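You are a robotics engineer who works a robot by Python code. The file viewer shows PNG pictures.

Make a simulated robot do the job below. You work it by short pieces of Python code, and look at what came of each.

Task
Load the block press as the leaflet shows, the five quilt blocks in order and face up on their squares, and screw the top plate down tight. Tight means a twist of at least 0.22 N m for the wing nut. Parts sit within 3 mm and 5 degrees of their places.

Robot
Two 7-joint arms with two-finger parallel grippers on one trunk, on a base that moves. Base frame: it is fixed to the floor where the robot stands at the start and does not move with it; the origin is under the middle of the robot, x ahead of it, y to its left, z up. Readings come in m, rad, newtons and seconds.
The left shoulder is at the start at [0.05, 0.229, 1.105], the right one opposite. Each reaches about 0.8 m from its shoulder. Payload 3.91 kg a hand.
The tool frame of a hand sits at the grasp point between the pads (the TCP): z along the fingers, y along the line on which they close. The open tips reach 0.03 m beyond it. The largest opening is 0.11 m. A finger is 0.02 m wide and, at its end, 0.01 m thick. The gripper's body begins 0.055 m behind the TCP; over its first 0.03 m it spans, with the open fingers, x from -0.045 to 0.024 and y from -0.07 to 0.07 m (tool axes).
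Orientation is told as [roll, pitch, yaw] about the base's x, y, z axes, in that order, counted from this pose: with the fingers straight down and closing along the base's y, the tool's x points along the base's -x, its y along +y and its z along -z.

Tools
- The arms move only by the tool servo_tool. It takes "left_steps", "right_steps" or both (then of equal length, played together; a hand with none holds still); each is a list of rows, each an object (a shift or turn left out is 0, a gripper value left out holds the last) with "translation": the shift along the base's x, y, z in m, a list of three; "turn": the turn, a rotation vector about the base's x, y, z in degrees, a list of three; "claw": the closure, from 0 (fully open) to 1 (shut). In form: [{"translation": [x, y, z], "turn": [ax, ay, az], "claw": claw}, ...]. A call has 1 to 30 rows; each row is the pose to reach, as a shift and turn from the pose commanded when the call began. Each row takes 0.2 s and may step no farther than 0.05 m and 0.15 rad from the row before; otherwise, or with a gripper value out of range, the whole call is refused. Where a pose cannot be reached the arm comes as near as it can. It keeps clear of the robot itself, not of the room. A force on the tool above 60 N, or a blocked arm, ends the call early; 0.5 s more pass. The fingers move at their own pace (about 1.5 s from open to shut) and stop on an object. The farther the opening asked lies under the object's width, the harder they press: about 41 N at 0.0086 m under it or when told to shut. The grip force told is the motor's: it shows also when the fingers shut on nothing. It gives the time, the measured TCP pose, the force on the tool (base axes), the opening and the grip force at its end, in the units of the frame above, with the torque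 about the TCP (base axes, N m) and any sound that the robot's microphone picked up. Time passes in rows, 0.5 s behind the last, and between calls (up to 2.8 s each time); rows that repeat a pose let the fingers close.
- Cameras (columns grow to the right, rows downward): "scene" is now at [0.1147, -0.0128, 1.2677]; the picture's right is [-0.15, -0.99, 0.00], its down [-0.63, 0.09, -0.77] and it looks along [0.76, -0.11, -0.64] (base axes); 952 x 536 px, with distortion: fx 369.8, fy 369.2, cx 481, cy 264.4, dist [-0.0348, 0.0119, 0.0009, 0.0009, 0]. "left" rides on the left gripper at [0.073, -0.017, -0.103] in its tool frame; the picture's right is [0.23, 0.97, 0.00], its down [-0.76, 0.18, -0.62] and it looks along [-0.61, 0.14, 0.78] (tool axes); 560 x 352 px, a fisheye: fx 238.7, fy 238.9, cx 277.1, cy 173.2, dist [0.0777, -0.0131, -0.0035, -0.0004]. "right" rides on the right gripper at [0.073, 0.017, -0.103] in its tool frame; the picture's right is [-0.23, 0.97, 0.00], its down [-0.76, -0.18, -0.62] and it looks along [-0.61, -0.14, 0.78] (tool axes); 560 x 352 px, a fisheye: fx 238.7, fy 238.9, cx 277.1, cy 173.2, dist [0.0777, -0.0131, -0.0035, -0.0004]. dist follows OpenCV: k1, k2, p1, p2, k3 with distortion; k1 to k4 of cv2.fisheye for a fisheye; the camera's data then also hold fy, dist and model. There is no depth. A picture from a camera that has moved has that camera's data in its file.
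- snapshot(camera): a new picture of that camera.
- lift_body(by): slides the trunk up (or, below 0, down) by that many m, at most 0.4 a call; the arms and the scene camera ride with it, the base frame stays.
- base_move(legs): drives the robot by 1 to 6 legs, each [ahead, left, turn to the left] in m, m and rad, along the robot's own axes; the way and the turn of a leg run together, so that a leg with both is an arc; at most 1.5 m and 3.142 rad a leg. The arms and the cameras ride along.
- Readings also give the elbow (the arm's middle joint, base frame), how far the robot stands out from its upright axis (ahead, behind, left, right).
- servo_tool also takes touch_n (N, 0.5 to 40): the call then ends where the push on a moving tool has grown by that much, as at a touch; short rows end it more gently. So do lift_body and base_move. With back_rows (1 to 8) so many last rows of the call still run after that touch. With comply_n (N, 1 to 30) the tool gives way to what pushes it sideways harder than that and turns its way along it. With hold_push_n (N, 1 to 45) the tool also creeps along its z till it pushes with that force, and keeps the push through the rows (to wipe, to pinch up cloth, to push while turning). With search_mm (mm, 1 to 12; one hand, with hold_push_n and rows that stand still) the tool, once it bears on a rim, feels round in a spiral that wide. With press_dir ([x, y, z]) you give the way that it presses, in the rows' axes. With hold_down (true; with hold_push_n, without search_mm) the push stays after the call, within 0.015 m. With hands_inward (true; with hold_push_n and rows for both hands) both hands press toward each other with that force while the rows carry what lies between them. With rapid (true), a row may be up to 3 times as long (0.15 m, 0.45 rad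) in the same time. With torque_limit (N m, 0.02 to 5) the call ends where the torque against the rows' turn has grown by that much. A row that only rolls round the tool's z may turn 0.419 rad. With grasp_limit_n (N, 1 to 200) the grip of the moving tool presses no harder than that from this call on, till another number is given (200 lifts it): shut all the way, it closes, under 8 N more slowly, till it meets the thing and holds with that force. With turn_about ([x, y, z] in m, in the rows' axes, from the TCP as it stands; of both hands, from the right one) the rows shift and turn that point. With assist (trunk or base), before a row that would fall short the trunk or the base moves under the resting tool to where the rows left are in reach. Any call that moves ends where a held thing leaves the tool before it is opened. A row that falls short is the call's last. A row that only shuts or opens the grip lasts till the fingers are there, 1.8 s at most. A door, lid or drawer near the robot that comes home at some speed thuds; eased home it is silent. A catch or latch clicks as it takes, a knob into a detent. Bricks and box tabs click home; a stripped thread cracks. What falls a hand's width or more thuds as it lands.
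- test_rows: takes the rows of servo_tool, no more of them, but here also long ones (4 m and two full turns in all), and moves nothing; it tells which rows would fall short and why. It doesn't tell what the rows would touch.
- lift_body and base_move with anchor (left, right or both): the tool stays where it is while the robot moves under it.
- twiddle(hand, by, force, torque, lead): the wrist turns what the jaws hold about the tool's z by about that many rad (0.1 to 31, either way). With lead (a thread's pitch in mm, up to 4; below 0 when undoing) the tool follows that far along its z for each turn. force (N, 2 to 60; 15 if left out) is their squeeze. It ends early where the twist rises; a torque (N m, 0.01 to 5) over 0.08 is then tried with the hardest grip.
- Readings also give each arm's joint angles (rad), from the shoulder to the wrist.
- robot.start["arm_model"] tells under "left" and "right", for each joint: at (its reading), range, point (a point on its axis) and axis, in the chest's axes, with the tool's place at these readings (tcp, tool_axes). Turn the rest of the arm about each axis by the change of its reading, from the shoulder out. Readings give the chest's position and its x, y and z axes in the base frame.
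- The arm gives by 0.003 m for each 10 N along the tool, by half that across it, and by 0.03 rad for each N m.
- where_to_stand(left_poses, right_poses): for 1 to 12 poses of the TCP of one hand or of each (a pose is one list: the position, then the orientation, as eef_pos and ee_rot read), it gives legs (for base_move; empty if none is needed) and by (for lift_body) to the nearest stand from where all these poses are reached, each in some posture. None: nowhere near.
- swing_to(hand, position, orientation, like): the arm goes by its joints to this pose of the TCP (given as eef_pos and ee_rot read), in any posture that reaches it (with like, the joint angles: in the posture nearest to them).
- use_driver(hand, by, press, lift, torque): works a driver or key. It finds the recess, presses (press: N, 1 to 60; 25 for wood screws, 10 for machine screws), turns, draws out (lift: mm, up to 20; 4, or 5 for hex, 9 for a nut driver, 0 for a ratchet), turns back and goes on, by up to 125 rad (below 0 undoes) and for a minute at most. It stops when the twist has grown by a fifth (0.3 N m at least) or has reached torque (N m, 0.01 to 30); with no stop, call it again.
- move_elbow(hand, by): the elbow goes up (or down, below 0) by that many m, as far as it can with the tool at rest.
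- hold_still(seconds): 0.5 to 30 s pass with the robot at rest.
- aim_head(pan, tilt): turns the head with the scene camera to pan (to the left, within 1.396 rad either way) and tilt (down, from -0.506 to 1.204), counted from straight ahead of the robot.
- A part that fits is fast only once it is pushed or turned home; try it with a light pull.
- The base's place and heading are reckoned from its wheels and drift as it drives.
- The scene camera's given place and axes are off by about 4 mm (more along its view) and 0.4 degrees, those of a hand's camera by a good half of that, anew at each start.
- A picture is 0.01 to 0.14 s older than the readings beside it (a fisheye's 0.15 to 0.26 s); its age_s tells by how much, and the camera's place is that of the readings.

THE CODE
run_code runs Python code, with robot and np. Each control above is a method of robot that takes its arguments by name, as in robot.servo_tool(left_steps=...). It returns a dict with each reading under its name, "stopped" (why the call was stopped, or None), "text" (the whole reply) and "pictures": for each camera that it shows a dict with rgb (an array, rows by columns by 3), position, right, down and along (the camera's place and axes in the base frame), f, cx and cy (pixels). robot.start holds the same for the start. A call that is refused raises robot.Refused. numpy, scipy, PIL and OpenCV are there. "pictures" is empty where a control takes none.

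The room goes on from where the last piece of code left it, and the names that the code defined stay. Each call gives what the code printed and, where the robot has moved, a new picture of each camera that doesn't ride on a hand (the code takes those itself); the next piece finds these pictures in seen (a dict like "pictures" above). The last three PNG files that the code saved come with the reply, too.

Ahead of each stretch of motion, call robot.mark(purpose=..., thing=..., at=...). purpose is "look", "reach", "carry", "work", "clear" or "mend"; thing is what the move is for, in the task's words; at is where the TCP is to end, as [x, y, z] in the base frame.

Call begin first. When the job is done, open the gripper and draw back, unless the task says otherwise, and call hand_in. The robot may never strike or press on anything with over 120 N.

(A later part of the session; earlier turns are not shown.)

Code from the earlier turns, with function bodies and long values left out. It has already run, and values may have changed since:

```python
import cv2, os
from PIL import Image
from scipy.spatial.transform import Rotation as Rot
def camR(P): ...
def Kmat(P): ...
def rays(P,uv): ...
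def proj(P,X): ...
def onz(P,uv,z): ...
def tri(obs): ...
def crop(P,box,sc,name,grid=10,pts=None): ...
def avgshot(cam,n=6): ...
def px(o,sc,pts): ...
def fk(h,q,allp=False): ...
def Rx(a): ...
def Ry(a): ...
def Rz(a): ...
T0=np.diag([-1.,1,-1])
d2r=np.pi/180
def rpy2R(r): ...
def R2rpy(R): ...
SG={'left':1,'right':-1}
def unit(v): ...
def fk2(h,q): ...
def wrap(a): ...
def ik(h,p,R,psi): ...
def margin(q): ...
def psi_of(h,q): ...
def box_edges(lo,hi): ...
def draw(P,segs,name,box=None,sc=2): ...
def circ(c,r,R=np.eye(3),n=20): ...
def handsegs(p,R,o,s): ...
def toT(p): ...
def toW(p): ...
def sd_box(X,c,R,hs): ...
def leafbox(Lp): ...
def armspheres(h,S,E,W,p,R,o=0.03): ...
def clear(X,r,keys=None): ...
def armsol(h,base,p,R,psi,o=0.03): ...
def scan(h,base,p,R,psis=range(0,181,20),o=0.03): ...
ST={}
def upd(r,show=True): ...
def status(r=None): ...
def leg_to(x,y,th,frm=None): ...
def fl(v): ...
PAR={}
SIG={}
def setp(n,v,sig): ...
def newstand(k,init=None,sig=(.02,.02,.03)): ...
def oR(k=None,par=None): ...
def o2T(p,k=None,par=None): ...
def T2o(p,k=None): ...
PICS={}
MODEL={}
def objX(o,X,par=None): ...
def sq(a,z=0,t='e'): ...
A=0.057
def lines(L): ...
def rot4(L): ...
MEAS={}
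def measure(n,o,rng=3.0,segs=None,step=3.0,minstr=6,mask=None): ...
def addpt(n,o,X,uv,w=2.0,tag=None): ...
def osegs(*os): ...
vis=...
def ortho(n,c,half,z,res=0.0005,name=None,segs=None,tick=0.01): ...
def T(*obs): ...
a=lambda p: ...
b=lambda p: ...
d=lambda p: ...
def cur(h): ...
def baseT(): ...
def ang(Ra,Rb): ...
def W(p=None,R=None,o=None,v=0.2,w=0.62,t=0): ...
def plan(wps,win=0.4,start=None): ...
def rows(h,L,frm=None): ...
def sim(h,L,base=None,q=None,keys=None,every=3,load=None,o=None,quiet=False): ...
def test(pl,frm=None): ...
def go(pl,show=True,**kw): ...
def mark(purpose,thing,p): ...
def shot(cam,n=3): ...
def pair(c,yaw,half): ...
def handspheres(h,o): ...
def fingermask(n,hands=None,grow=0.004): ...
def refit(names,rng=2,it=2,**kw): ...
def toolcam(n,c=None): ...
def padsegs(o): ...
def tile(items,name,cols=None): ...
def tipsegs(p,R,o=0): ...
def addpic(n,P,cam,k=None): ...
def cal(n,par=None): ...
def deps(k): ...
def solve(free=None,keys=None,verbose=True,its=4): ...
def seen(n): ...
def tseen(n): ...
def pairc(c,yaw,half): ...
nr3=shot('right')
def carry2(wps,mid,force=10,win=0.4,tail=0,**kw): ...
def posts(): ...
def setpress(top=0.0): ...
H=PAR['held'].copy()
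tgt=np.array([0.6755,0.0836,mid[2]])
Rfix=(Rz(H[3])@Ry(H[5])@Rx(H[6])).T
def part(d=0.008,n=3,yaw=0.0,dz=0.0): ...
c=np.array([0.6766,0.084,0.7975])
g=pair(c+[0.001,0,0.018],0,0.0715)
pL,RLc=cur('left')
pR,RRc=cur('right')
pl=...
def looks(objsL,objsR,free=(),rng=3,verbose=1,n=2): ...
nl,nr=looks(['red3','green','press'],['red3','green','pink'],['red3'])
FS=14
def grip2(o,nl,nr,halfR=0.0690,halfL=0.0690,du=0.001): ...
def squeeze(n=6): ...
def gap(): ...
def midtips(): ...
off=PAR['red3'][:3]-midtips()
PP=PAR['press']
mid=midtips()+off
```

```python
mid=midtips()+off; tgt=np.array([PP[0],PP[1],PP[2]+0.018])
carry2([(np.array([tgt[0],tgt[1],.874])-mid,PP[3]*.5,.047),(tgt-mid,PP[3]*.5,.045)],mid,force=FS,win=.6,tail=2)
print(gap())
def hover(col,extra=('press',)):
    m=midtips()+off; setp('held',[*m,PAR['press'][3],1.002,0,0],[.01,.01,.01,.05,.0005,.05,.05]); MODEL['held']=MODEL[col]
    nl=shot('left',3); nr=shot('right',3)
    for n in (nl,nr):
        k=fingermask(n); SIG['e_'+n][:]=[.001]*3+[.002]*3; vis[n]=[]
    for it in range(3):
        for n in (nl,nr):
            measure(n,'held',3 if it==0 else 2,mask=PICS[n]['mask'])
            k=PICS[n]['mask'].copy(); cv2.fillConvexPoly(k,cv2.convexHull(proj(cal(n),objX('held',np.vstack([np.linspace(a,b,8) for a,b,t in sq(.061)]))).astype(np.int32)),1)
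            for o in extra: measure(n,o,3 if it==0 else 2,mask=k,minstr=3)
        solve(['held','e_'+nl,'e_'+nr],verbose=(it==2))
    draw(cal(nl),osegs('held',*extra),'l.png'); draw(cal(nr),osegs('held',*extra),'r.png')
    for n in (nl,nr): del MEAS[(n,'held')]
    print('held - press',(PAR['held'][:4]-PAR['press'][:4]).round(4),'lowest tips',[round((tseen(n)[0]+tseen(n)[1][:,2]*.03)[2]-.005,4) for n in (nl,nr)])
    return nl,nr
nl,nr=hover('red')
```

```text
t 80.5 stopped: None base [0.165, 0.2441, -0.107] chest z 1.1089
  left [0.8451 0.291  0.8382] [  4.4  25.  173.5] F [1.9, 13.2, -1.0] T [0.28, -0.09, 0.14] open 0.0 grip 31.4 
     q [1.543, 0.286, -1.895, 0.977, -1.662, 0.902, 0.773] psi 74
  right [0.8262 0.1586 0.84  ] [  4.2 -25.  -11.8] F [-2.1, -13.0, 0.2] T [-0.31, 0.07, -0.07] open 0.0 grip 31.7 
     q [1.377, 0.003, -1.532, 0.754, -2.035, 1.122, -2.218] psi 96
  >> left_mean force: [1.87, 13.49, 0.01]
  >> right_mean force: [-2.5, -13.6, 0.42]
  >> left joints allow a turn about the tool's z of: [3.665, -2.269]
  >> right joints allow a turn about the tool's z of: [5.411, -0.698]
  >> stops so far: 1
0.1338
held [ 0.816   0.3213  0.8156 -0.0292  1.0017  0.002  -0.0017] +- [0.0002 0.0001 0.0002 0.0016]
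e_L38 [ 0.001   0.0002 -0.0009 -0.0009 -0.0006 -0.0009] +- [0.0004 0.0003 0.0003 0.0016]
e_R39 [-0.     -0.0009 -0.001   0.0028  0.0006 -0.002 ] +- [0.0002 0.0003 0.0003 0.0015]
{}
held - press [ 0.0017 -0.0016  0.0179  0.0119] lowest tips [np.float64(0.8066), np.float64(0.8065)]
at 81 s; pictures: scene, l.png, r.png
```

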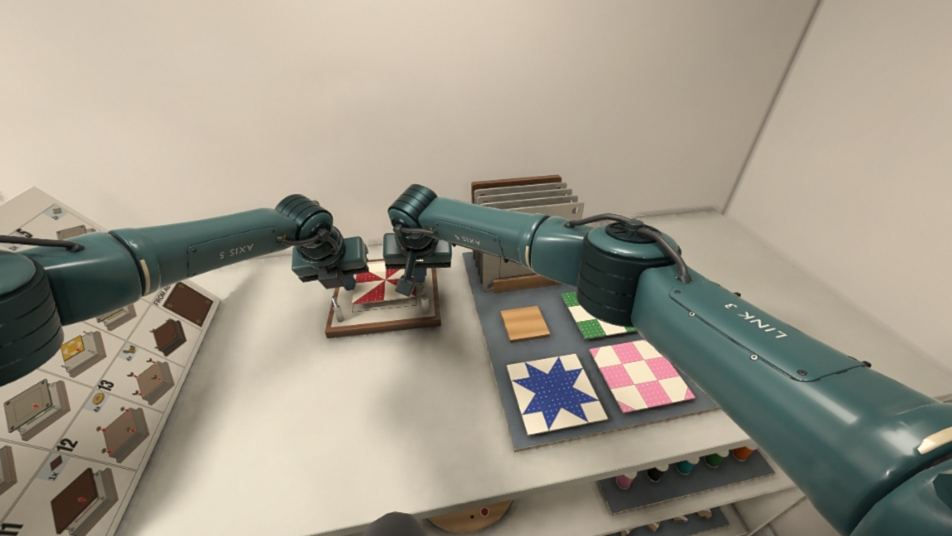

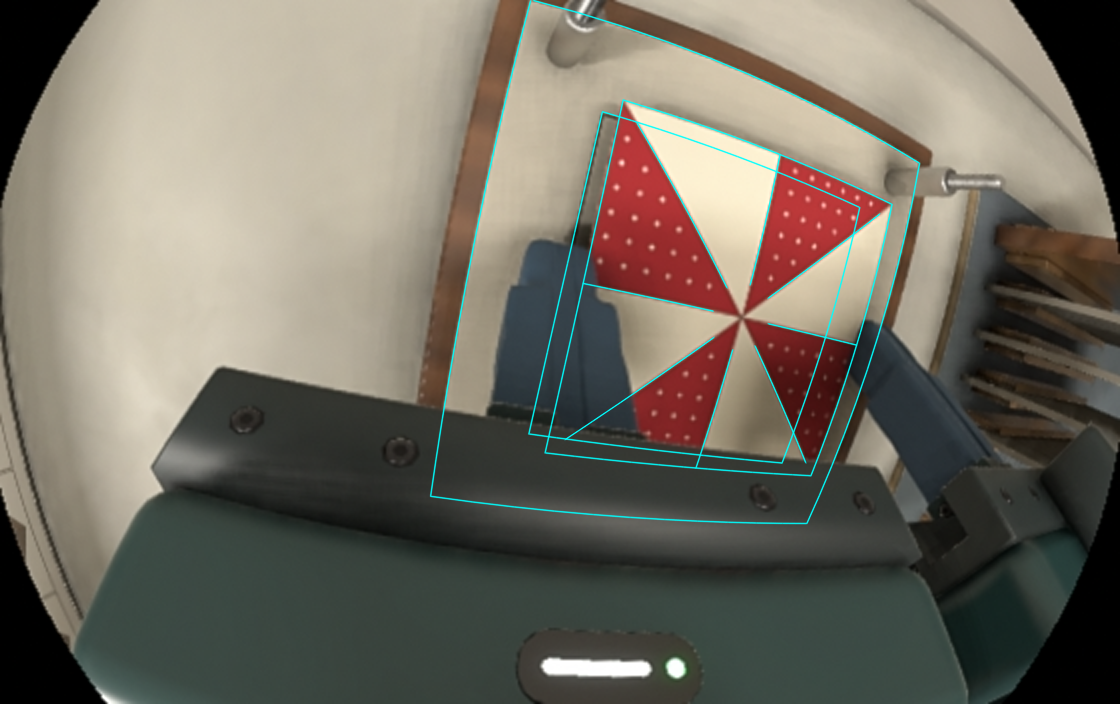

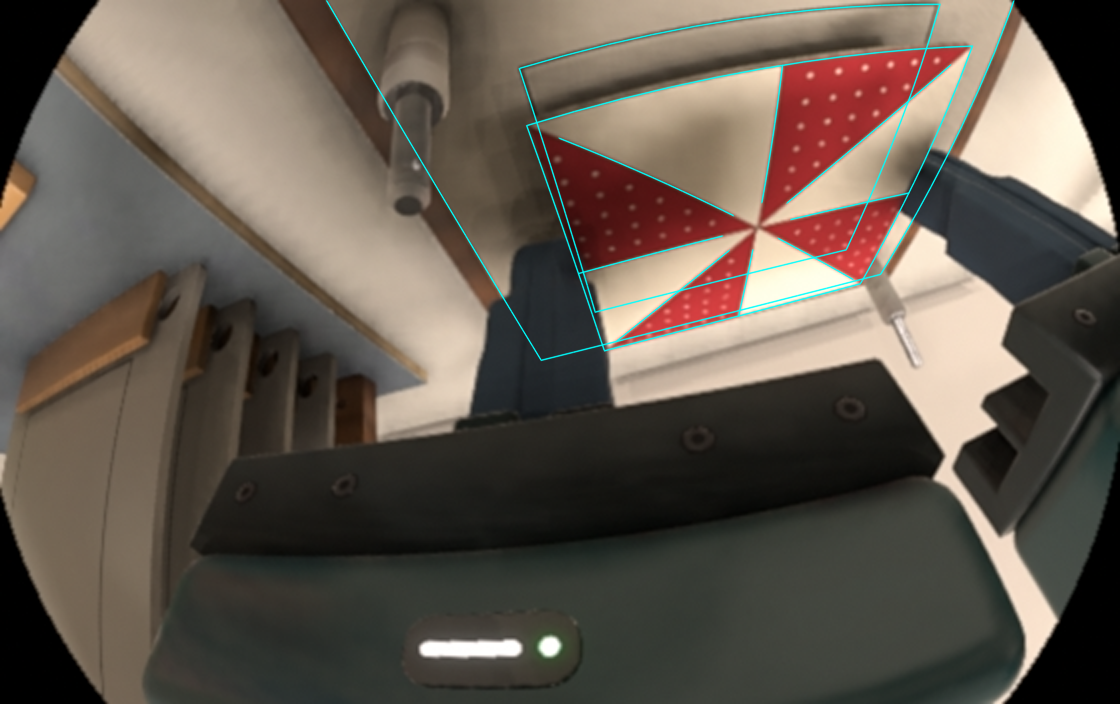

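```python
def setdown(nl,nr,ztop,aim=(0,0)):
    H=PAR['held']; PP=PAR['press']; low=min((tseen(n)[0]+tseen(n)[1][:,2]*.03)[2]-.005 for n in (nl,nr))
    d=np.array([PP[0]+aim[0]-H[0],PP[1]+aim[1]-H[1],ztop+0.0008-low]); print('shift',d)
    carry2([(d*[1,1,.5],PP[3]-H[3],.012),(d,PP[3]-H[3],.01)],H[:3],force=FS,win=.2,tail=1)
setdown(nl,nr,0.7977)
nl,nr=hover('red')
```

```text
shift [-0.0017  0.0016 -0.008 ]
t 81.9 stopped: None base [0.165, 0.2441, -0.107] chest z 1.1089
  left [0.8447 0.2922 0.8322] [  4.   24.8 172.5] F [2.7, 13.9, 0.1] T [0.29, -0.09, 0.16] open 0.0 grip 31.4 
     q [1.529, 0.288, -1.897, 0.97, -1.663, 0.892, 0.75] psi 74
  right [0.823  0.1617 0.8321] [  4.1 -25.  -12.7] F [-2.4, -12.9, -0.2] T [-0.29, 0.06, -0.09] open 0.0 grip 31.5 
     q [1.365, -0.002, -1.543, 0.757, -2.049, 1.117, -2.185] psi 96
  >> left joints allow a turn about the tool's z of: [3.665, -2.269]
  >> right joints allow a turn about the tool's z of: [5.411, -0.873]
  >> stops so far: 1
held [ 0.8138  0.323   0.8081 -0.0505  1.0017  0.0031  0.0004] +- [0.0002 0.0001 0.0002 0.0015]
e_L40 [ 0.0006  0.0007  0.0006 -0.0003 -0.0005 -0.0008] +- [0.0003 0.0002 0.0003 0.0016]
e_R41 [-0.0008 -0.0015  0.0002  0.0014 -0.0001 -0.0008] +- [0.0001 0.0003 0.0003 0.0014]
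{}
held - press [-0.0005  0.0001  0.0103 -0.0094] lowest tips [np.float64(0.799), np.float64(0.799)]
at 82 s; pictures: scene, l.png, r.png
```

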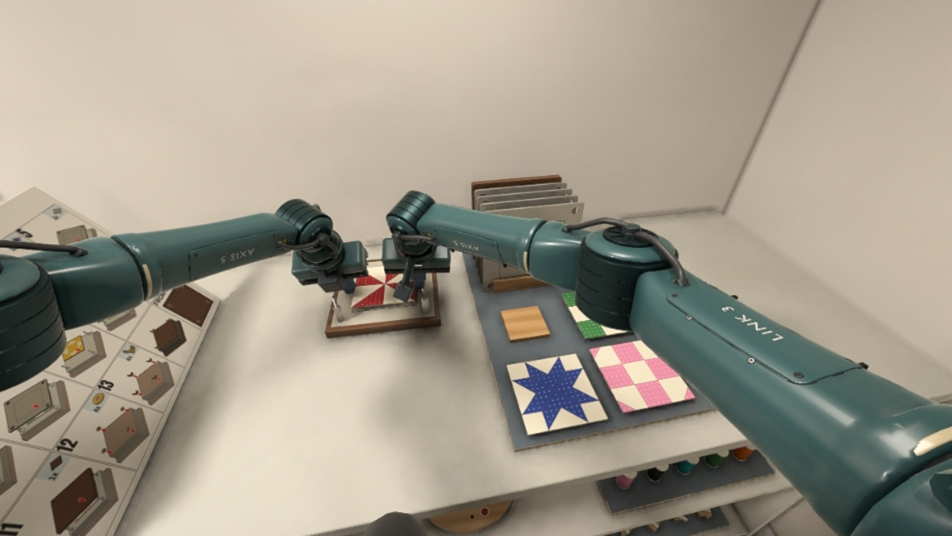

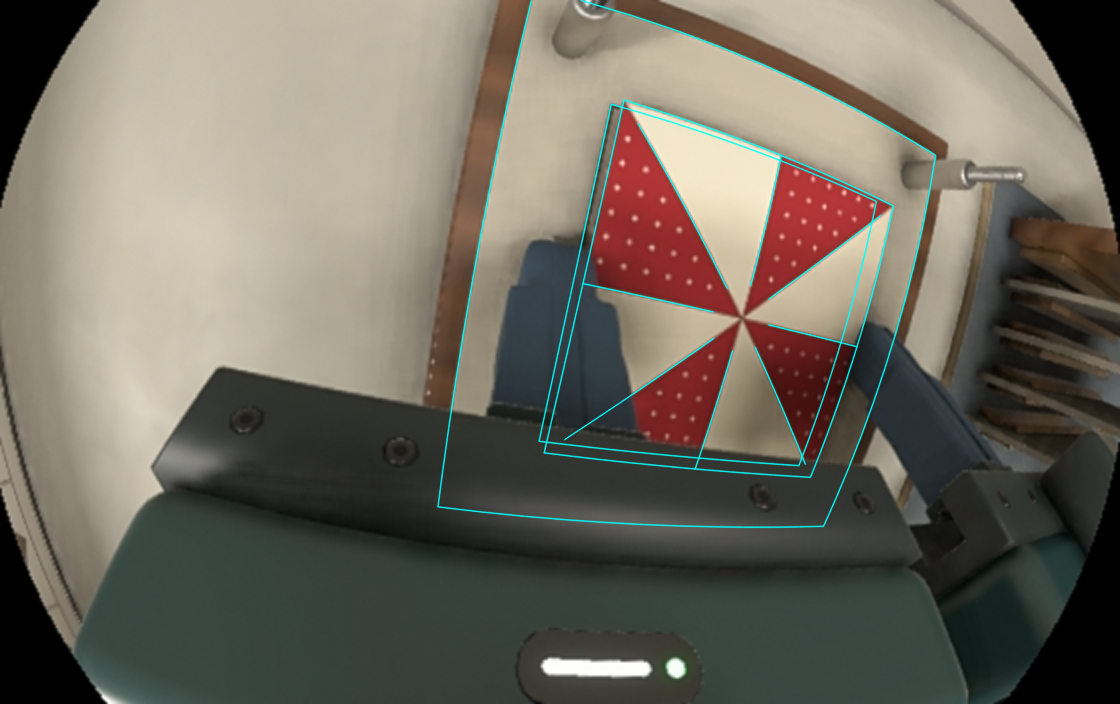

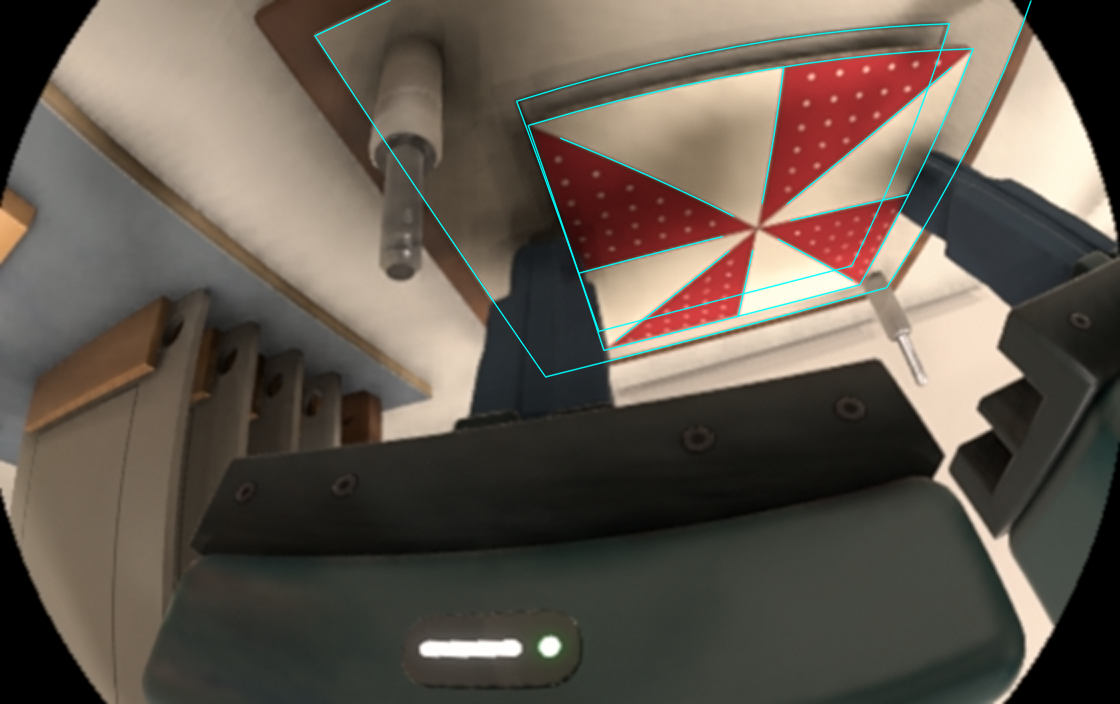

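```python
def placed(col,ztop,name=None,extra=('press',)):
    name=name or col+'_in'; PP=PAR['press']; setp(name,[PP[0],PP[1],ztop+.002,PP[3],1.002],[.01,.01,.003,.05,.0005]); MODEL[name]=MODEL[col]
    nl=shot('left',3); nr=shot('right',3)
    for n in (nl,nr): fingermask(n); SIG['e_'+n][:]=[.001]*3+[.002]*3
    for it in range(3):
        for n in (nl,nr):
            measure(n,name,4 if it==0 else 2,mask=PICS[n]['mask'])
            for o in extra: measure(n,o,3 if it==0 else 2,mask=PICS[n]['mask'],minstr=3,segs=[s for s in MODEL[o] if s[2]=='e'])
        solve([name,'e_'+nl,'e_'+nr],verbose=(it==2))
    draw(cal(nl),osegs(name,*extra),'l.png'); draw(cal(nr),osegs(name,*extra),'r.png')
    d=PAR[name][:4]-PP[:4]; print(name,'- press: mm',(d[:3]*1000).round(1),'deg %.2f'%np.degrees(d[3])); return nl,nr
mark('clear','red quilt block',cur('right')[0]+[0,-.013,.002])
part(0.013,3,PAR['press'][3],0.0015); status()
nl,nr=placed('red',0.7977)
```

```text
t 82.9 stopped: None base [0.165, 0.2441, -0.107] chest z 1.1089
  left [0.8447 0.2958 0.8334] [  5.6  24.8 172.5] F [0.0, -0.1, 0.0] T [0.0, -0.01, 0.0] open 0.0 grip 31.9 
     q [1.527, 0.314, -1.883, 0.988, -1.644, 0.881, 0.724] psi 74
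  right [0.8195 0.1566 0.8342] [  5.4 -25.2 -12.5] F [0.3, 0.1, 0.4] T [0.0, -0.02, -0.01] open 0.0 grip 31.5 
     q [1.365, 0.038, -1.539, 0.817, -2.044, 1.108, -2.178] psi 96
  >> left joints allow a turn about the tool's z of: [3.665, -2.269]
  >> right joints allow a turn about the tool's z of: [5.411, -0.873]
  >> stops so far: 1
red_in [ 0.8118  0.3226  0.7998 -0.0505  1.0017] +- [0.0002 0.0001 0.0002 0.0015]
e_L42 [ 0.0005 -0.0024 -0.0016 -0.0008 -0.     -0.0003] +- [0.0004 0.0002 0.0003 0.0016]
e_R43 [-0.0017  0.0004 -0.0014  0.0013 -0.0004 -0.0027] +- [0.0003 0.0003 0.0003 0.0014]
{}
red_in - press: mm [-2.5 -0.4  2.1] deg -0.54
at 83 s; pictures: scene, l.png, r.png
```

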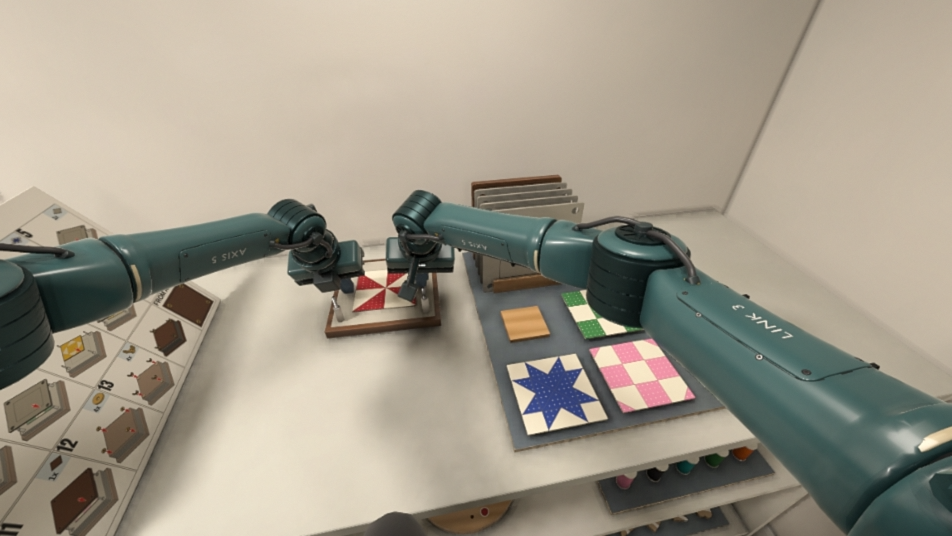

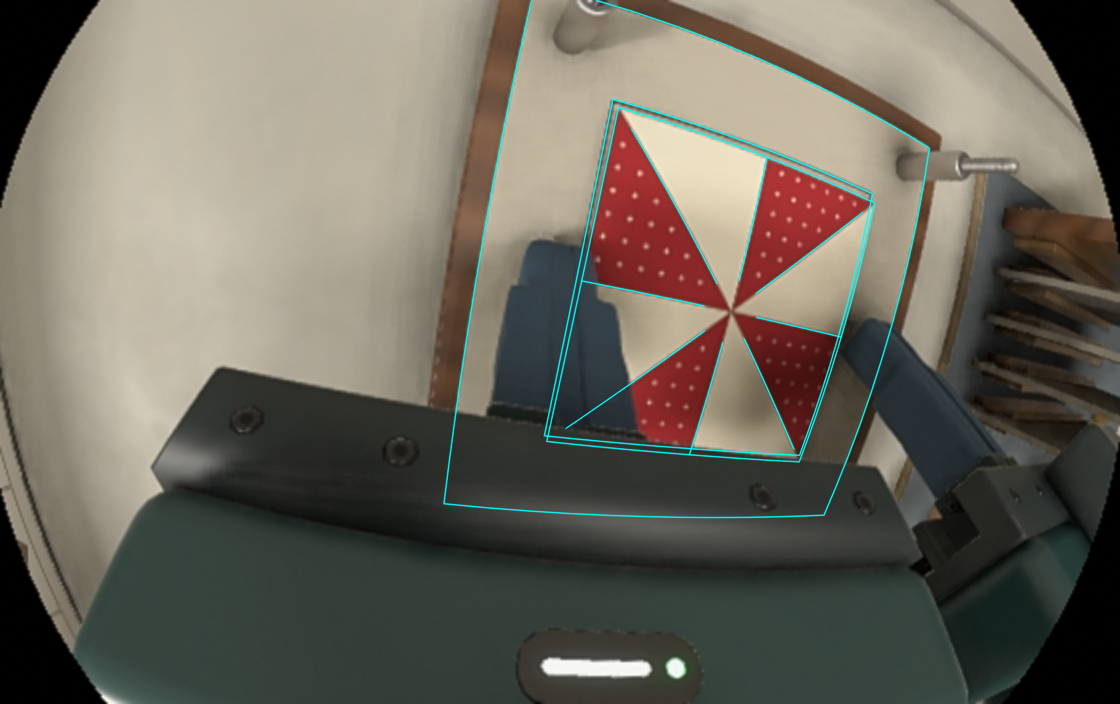

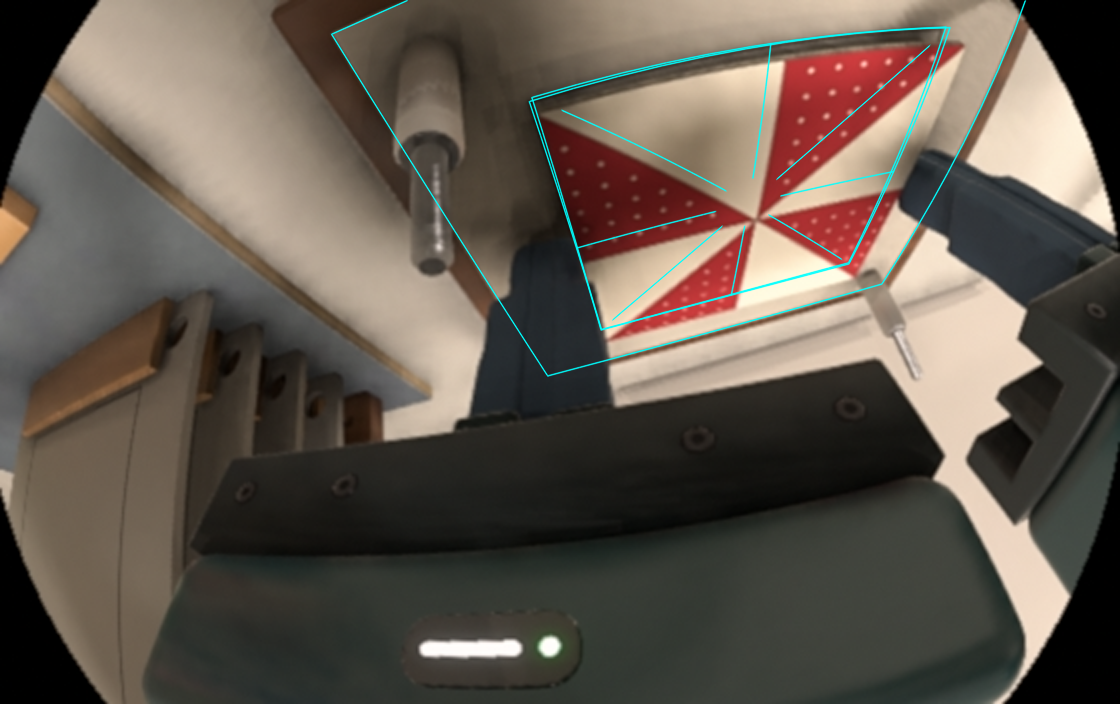

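```python
for n in (nl,nr):
    for k in [k for k in MEAS if k[0]==n]: del MEAS[k]
upd(robot.hold_still(seconds=0.5)); print(gap())
nl,nr=placed('red',0.7977)
Image.fromarray(np.hstack([ortho(n,PAR['press'],0.075,0.7977,0.0002,tick=0) for n in (nl,nr)])).save('a.png')
```

```text
t 83.4 stopped: None base [0.165, 0.2441, -0.107] chest z 1.1089
  left [0.8446 0.296  0.8333] [  5.6  24.8 172.5] F [0.8, -0.4, -0.8] T [0.0, 0.0, -0.02] open 0.0 grip 31.9 
     q [1.527, 0.314, -1.883, 0.988, -1.644, 0.881, 0.723] psi 74
  right [0.8195 0.1564 0.8342] [  5.5 -25.2 -12.5] F [0.7, 0.5, -0.6] T [-0.03, 0.02, 0.01] open 0.0 grip 31.8 
     q [1.365, 0.04, -1.539, 0.819, -2.044, 1.107, -2.178] psi 96
  >> left_mean force: [-0.18, -0.33, -0.01]
  >> right_mean force: [0.14, -0.03, 0.11]
  >> stops so far: 1
0.1418
red_in [ 0.8116  0.3225  0.8001 -0.0535  1.0018] +- [0.0002 0.0001 0.0002 0.0015]
e_L44 [ 0.0012 -0.0006 -0.0001 -0.0009 -0.0002 -0.    ] +- [0.0004 0.0002 0.0004 0.0016]
e_R45 [-0.0015 -0.001  -0.0005  0.0008  0.0002 -0.0011] +- [0.0003 0.0003 0.0003 0.0014]
{}
red_in - press: mm [-2.7 -0.5  2.4] deg -0.71
at 83 s; pictures: scene, l.png, r.png, a.png
```

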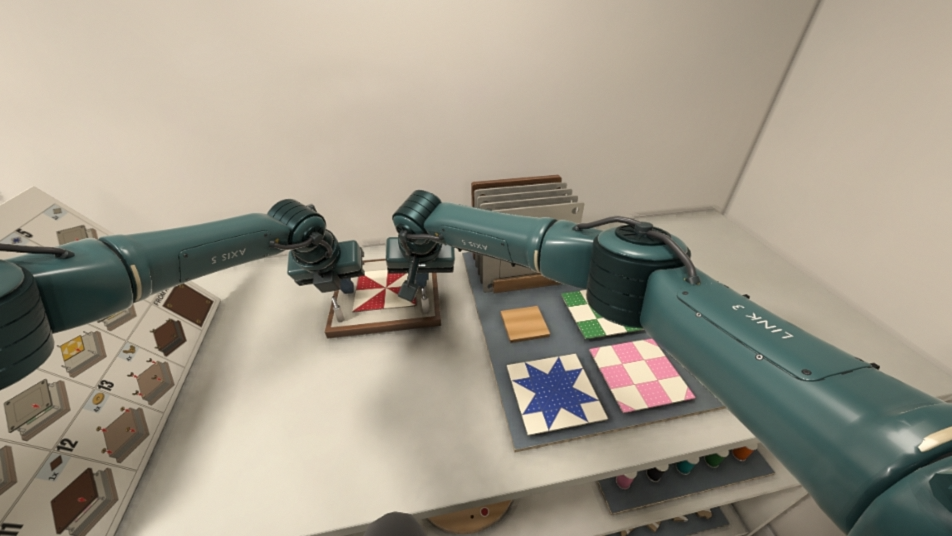

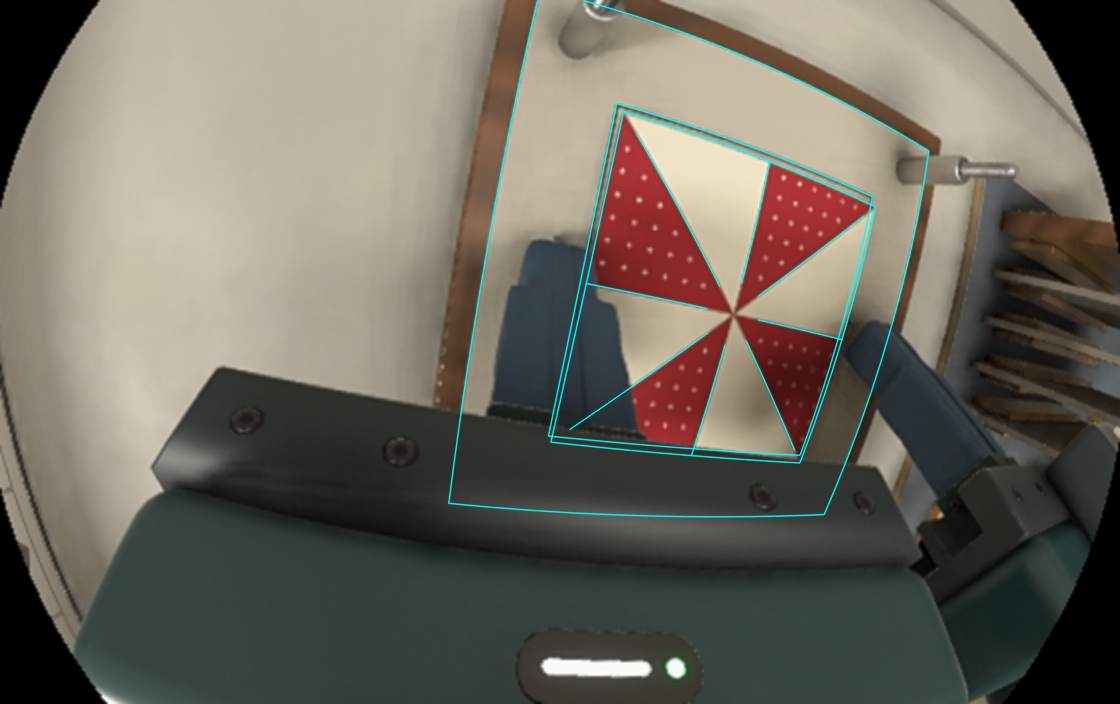

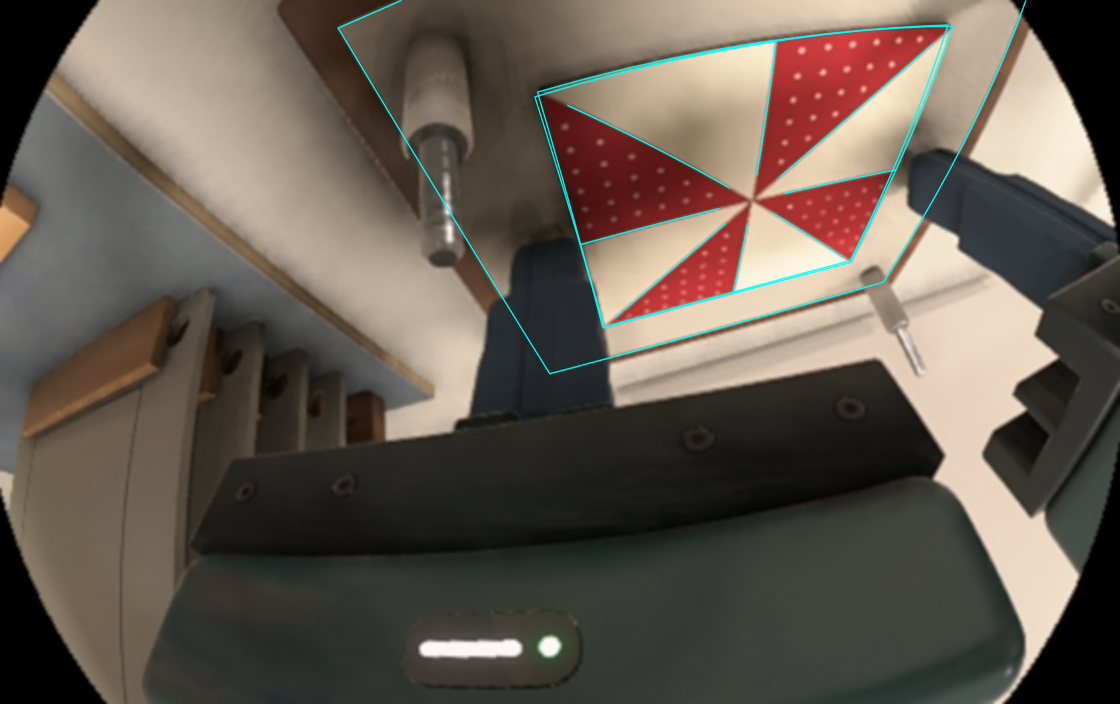

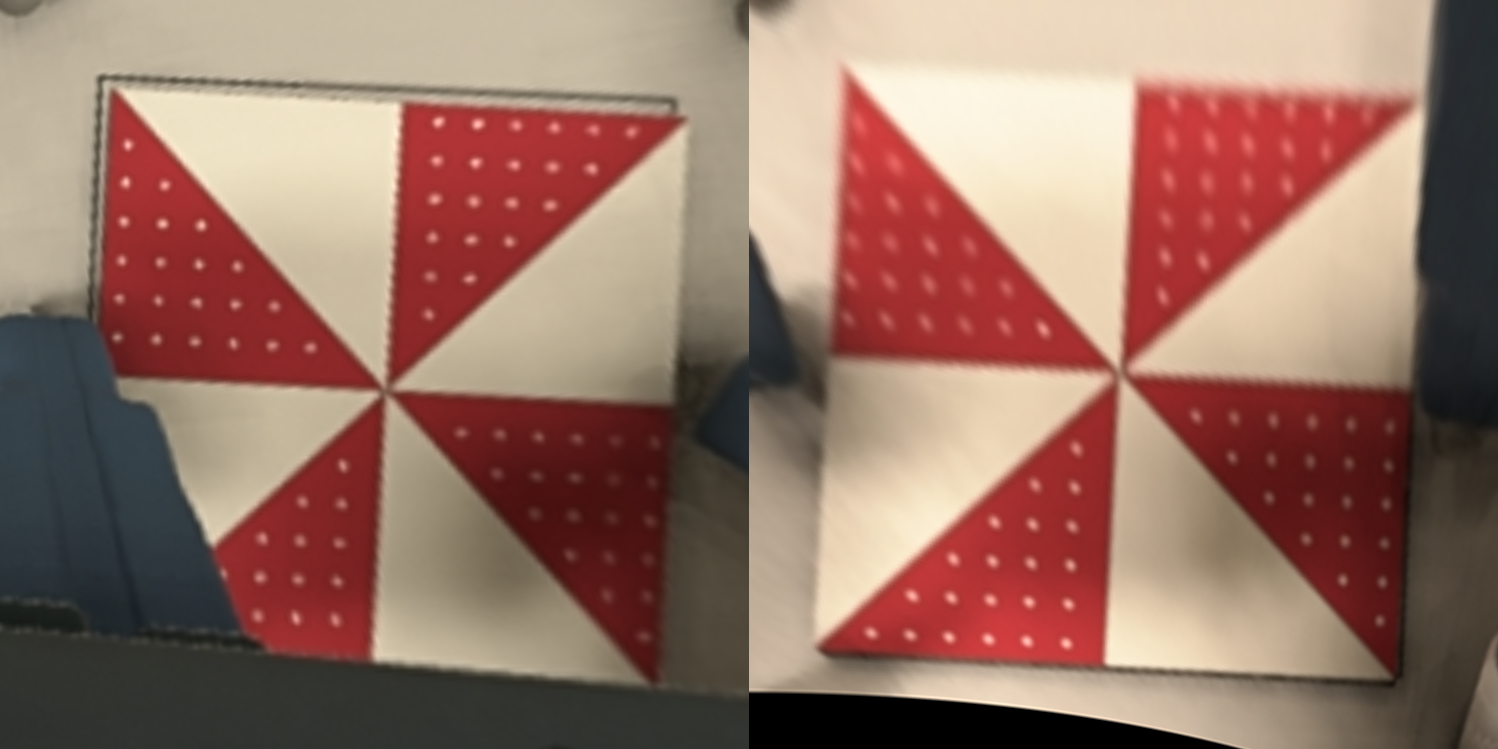

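```python
CA=0.089
def ring(cx,cy,r,n=8,z=0):
    a=np.linspace(0,2*np.pi,n+1); p=np.c_[cx+r*np.cos(a),cy+r*np.sin(a),0*a+z]; return [(tuple(p[i]),tuple(p[i+1]),'e') for i in range(n)]
def cardsegs(a=CA):
    c=[((a,a-.008),(a,-a+.008)),((a-.008,-a),(-a+.008,-a)),((-a,-a+.008),(-a,a-.008)),((-a+.008,a),(a-.008,a))]
    return [((*p,0),(*q,0),'e') for p,q in c]
CARD=cardsegs()+sq(0.058,0,'l')
HOLES=[s for sx in (1,-1) for sy in (1,-1) for s in ring(sx*.075,sy*.075,.0065)]
setp('card1',[0.779,0.049,0.876,0,1,-np.pi/2,0],[.01,.01,.005,.03,.001,.05,.01]); MODEL['card1']=[s for s in CARD if not(s[0][0]<-.05 and s[1][0]<-.05)]
ns=shot('scene',3)
for it in range(3):
    for n in ('S0','S13','S2','L2',nr3,'R37','L36'): 
        if n in('S0','L2'): measure(n,'card1',3 if it==0 else 1.5,minstr=3)
        else: measure(n,'card1',3 if it==0 else 1.5,minstr=3,segs=[s for s in MODEL['card1'] if s[2]=='l'],mask=PICS[n].get('mask'))
    solve(['card1'],verbose=it==2)
print('card TL'); 
a=lambda p:px((320,130),8,[p])[0]; b=lambda p:px((0,30),6,[p])[0]; c=lambda p:px((530,170),5,[p])[0]
for p,q,r_ in (((611,308),(236,639),(147,220)),((626,260),(260,722),(132,182)),((641,214),(292,800),(120,143)),((655,174),(320,872),(110,106)),((680,116),(353,955),(99,68))): T(('S0',a(p)),('L2',b(q)),('S2',c(r_)))
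print(objX('card1',[(CA,CA,0),(CA,-CA,0),(-CA,0,0)]))
hs=[tuple(objX('card1',[s[0],s[1]])) for s in HOLES]
tile([(cal('S0'),osegs('card1')+hs,(385,135,505,255),6),(cal('S13'),osegs('card1')+hs,(465,175,585,295),6)],'a.png')
crop(PICS['L25'],(460,60,560,230),7,'b.png',grid=0)
```

```text
card1 [ 0.7772  0.048   0.875   0.0028  1.0001 -1.5675  0.0004] +- [0.0001 0.0001 0.0003 0.0097]
{}
card TL
[0.7814 0.1376 0.9634] [array([ 0.1, -0.8]), array([ 0.2, -0.2]), array([-0.1,  0.6])]
[0.8074 0.1378 0.964 ] [array([-0.1, -0.7]), array([ 0.5, -0.4]), array([0.3, 0.2])]
[0.8354 0.1379 0.9636] [array([-0.1, -0.5]), array([ 0.2, -0.1]), array([0.2, 0.4])]
[0.8625 0.1377 0.9637] [array([ 0. , -0.8]), array([ 0.1, -0.1]), array([-0. ,  0.7])]
[0.8974 0.136  0.9637] [array([-0.2,  0.2]), array([0. , 0.2]), array([ 0.3, -0. ])]
[[ 0.7772  0.137   0.964 ]
 [ 0.7777 -0.041   0.964 ]
 [ 0.7769  0.048   0.786 ]]
at 83 s; pictures: a.png, b.png
```

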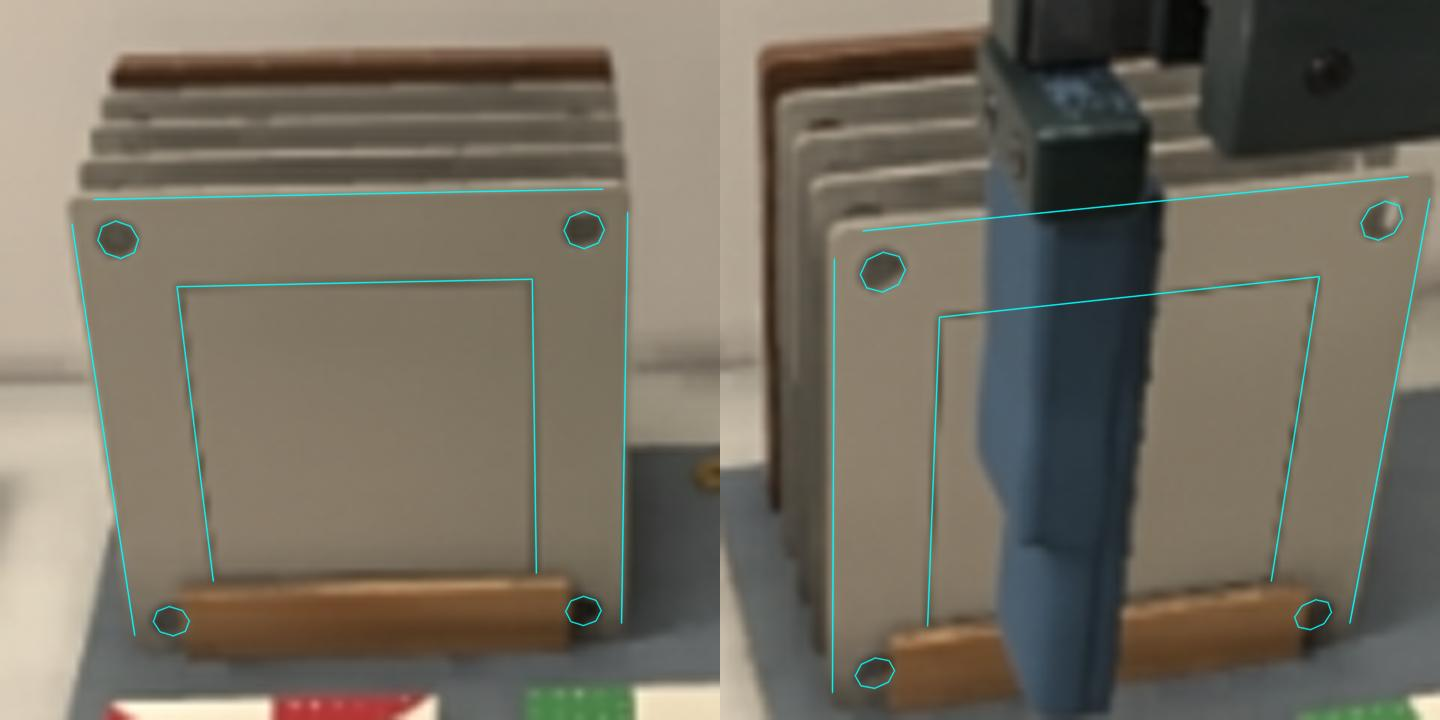

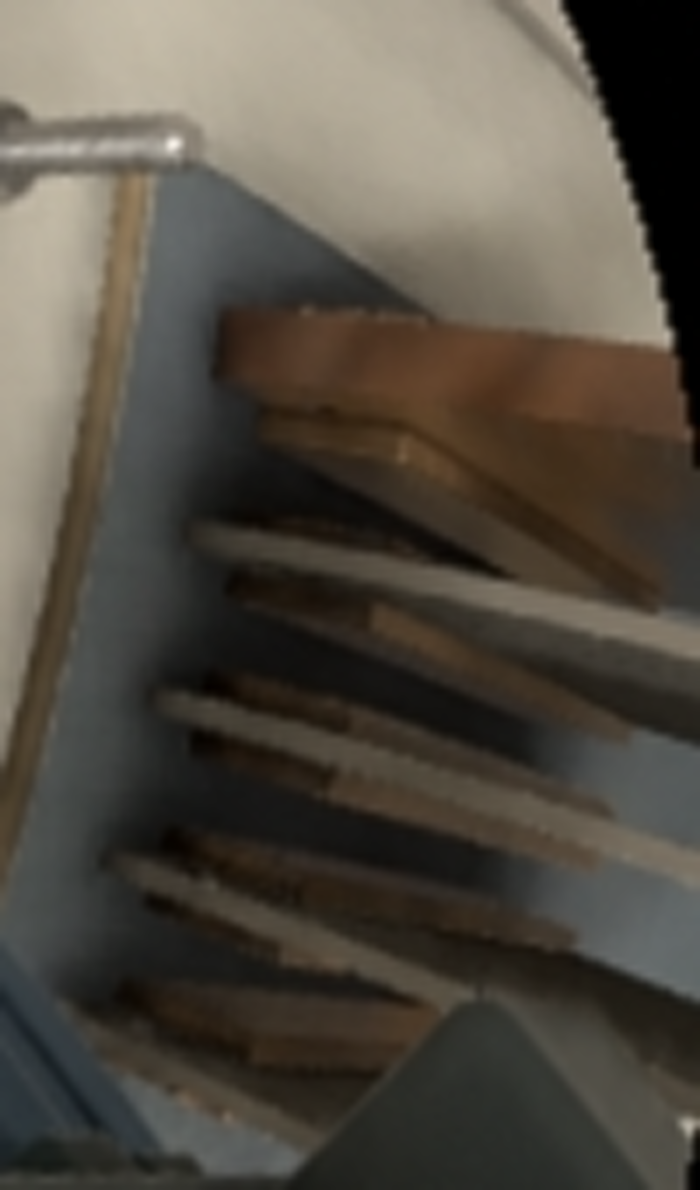

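```python
PP=PAR['press']; eu=Rz(PP[3])@[1,0,0]; ev=Rz(PP[3])@[0,1,0]
RN=Rz(PP[3]+np.pi)@T0; pN=objX('red_in',[(-A-0.0145,0,0)])[0]; pN[2]=0.7977+0.03
RC=Rz(-np.pi/2+0.003)@T0; CU=[0.7787,0.8057,0.8327,0.8597,0.891]; CV=0.048; CTOP=0.9645
pL,RLc=cur('left'); pR,RRc=cur('right')
wl=[W(pL+[-.005,.003,.03],v=.1),W(pL+[-.03,0,.04],Ry(8*d2r)@RLc,v=.1),W(pN+[0,.01,.03],RN,v=.1),W(pN+[0,0,.008],v=.06),W(t=.3)]
wr=[W(pR+[-.005,-.003,.035],v=.1),W([0.765,0.215,0.96],Rz(-15*d2r)@Ry(5*d2r)@RRc,v=.16),W([0.75,0.13,1.02],Rz(25*d2r)@RC,0.016),W([CU[0],CV,CTOP+.045],RC),W()]
pl=plan({'left':wl,'right':wr}); sim('left',pl['left'],every=5); qr=sim('right',pl['right'],every=4); test(pl)
def handgap(pl):
    out=[]
    for a,b in zip(pl['left'],pl['right']):
        X=[]
        for h,x in (('left',a),('right',b)):
            Hs=handspheres(h,0.02); X.append((np.vstack([x[0]+Hs[:,:3]@x[1].T,x[0]-.19*x[1][:,2]]),np.r_[Hs[:,3],.045]))
        out.append(round(float((np.linalg.norm(X[0][0][:,None]-X[1][0][None],axis=2)-X[0][1][:,None]-X[1][1][None]).min()),3))
    return out
print(handgap(pl))
```

```text
0 [0.804 0.395 0.838] [ 1.54  0.32 -1.88  1.   -1.64  0.89  0.73] psi 74 d 0.555 dq 0.01
   5 [0.775 0.393 0.872] [ 1.62  0.34 -1.87  1.07 -1.51  1.06  0.7 ] psi 74 d 0.546 dq 0.04
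   10 [0.75  0.353 0.862] [ 1.59  0.17 -1.86  0.88 -1.4   1.28  0.65] psi 74 d 0.569 dq 0.05
   15 [0.74  0.328 0.839] [ 1.54  0.04 -1.87  0.72 -1.37  1.35  0.61] psi 74 d 0.585 dq 0.02
   18 [0.74  0.326 0.836] [ 1.53  0.04 -1.87  0.71 -1.37  1.34  0.6 ] psi 74 d 0.586 dq 0.00
left 19 rows; margin 0.44 dmax 0.586 {'leaf': (0.136, 1), 'rack': (0.133, 16), 'wall': (0.14, 0), 'rwall': (0.859, 18), 'table': (0.019, 17), 'press': (0.006, 17), 'post0': (0.043, 17), 'post1': (0.014, 7), 'post2': (0.062, 0), 'post3': (0.126, 18)}
   0 [0.795 0.253 0.84 ] [ 1.37  0.05 -1.54  0.84 -2.05  1.12 -2.17] psi 96 d 0.573 dq 0.02
   4 [0.773 0.225 0.933] [ 1.52  0.16 -1.47  1.05 -1.97  1.39 -1.96] psi 96 d 0.548 dq 0.09
   8 [0.758 0.178 0.986] [ 1.63  0.2  -1.44  0.98 -1.79  1.62 -1.69] psi 96 d 0.558 dq 0.07
   12 [0.753 0.126 1.017] [ 1.69  0.24 -1.44  0.8  -1.61  1.76 -1.43] psi 96 d 0.578 dq 0.06
   16 [0.778 0.05  1.01 ] [ 1.69  0.27 -1.46  0.58 -1.62  1.75 -1.26] psi 96 d 0.596 dq 0.05
   18 [0.779 0.048 1.009] [ 1.69  0.27 -1.46  0.57 -1.63  1.75 -1.26] psi 96 d 0.597 dq 0.00
right 19 rows; margin 0.24 dmax 0.597 {'leaf': (0.346, 0), 'rack': (0.013, 18), 'wall': (0.154, 17), 'rwall': (0.503, 15), 'table': (0.023, 0), 'press': (0.01, 0), 'post0': (0.031, 0), 'post1': (0.099, 0), 'post2': (0.142, 0), 'post3': (0.064, 0)}
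test: every row is in reach
[0.038, 0.041, 0.047, 0.056, 0.069, 0.083, 0.088, 0.081, 0.076, 0.074, 0.076, 0.081, 0.09, 0.106, 0.127, 0.148, 0.161, 0.163, 0.163]
at 83 s; pictures: scene
```

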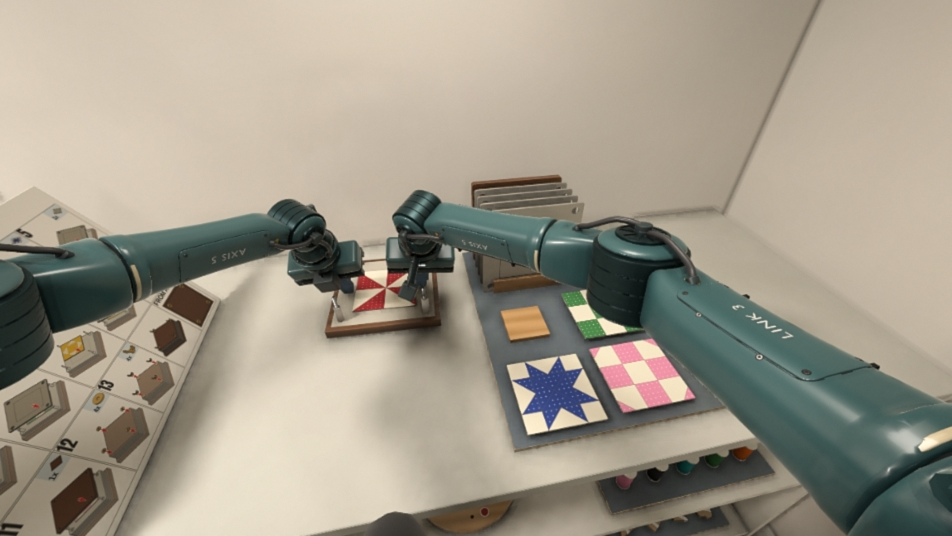

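```python
wl[1]=W(pL+[-.028,-.012,.04],Ry(8*d2r)@RLc,v=.1)
pl=plan({'left':wl,'right':wr})
mark('mend','red quilt block',pN)
go(pl)
nl=shot('left',2); fingermask(nl); vis[nl]=['red_in','press']; MODEL['press_e']=sq(.09)
refit([nl],3,2,free=['e_'+nl]); print(tseen(nl)[0],cur('left')[0],pN)
nr=shot('right',2); fingermask(nr)
draw(cal(nl),osegs('red_in','press'),'l.png'); draw(cal(nr),osegs('card1'),'r.png')
```

```text
t 87.5 stopped: None base [0.165, 0.2441, -0.107] chest z 1.1089
  left [0.7723 0.2359 0.8367] [  0.   -0.1 170.7] F [0.2, 0.3, 0.0] T [0.0, -0.01, 0.02] open 0.0 grip 31.7 
     q [1.518, 0.044, -1.838, 0.719, -1.401, 1.354, 0.611] psi 76
  right [ 0.7776 -0.0445  1.0099] [  0.3   0.4 -96.8] F [0.0, -0.5, -0.3] T [0.01, 0.01, -0.01] open 0.016 grip 0.0 
     q [1.662, 0.265, -1.344, 0.579, -1.728, 1.773, -1.253] psi 102
  >> left joints allow a turn about the tool's z of: [3.491, -2.443]
  >> right joints allow a turn about the tool's z of: [4.189, -1.745]
  >> stops so far: 1
e_L47 [-0.0001 -0.0019  0.0006  0.0022 -0.0029 -0.0012] +- [0.0004 0.0003 0.0001 0.0017]
{}
[0.7411 0.3259 0.8354] [0.7398 0.3263 0.8367] [0.74   0.3263 0.8277]
at 88 s; pictures: scene, l.png, r.png
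```

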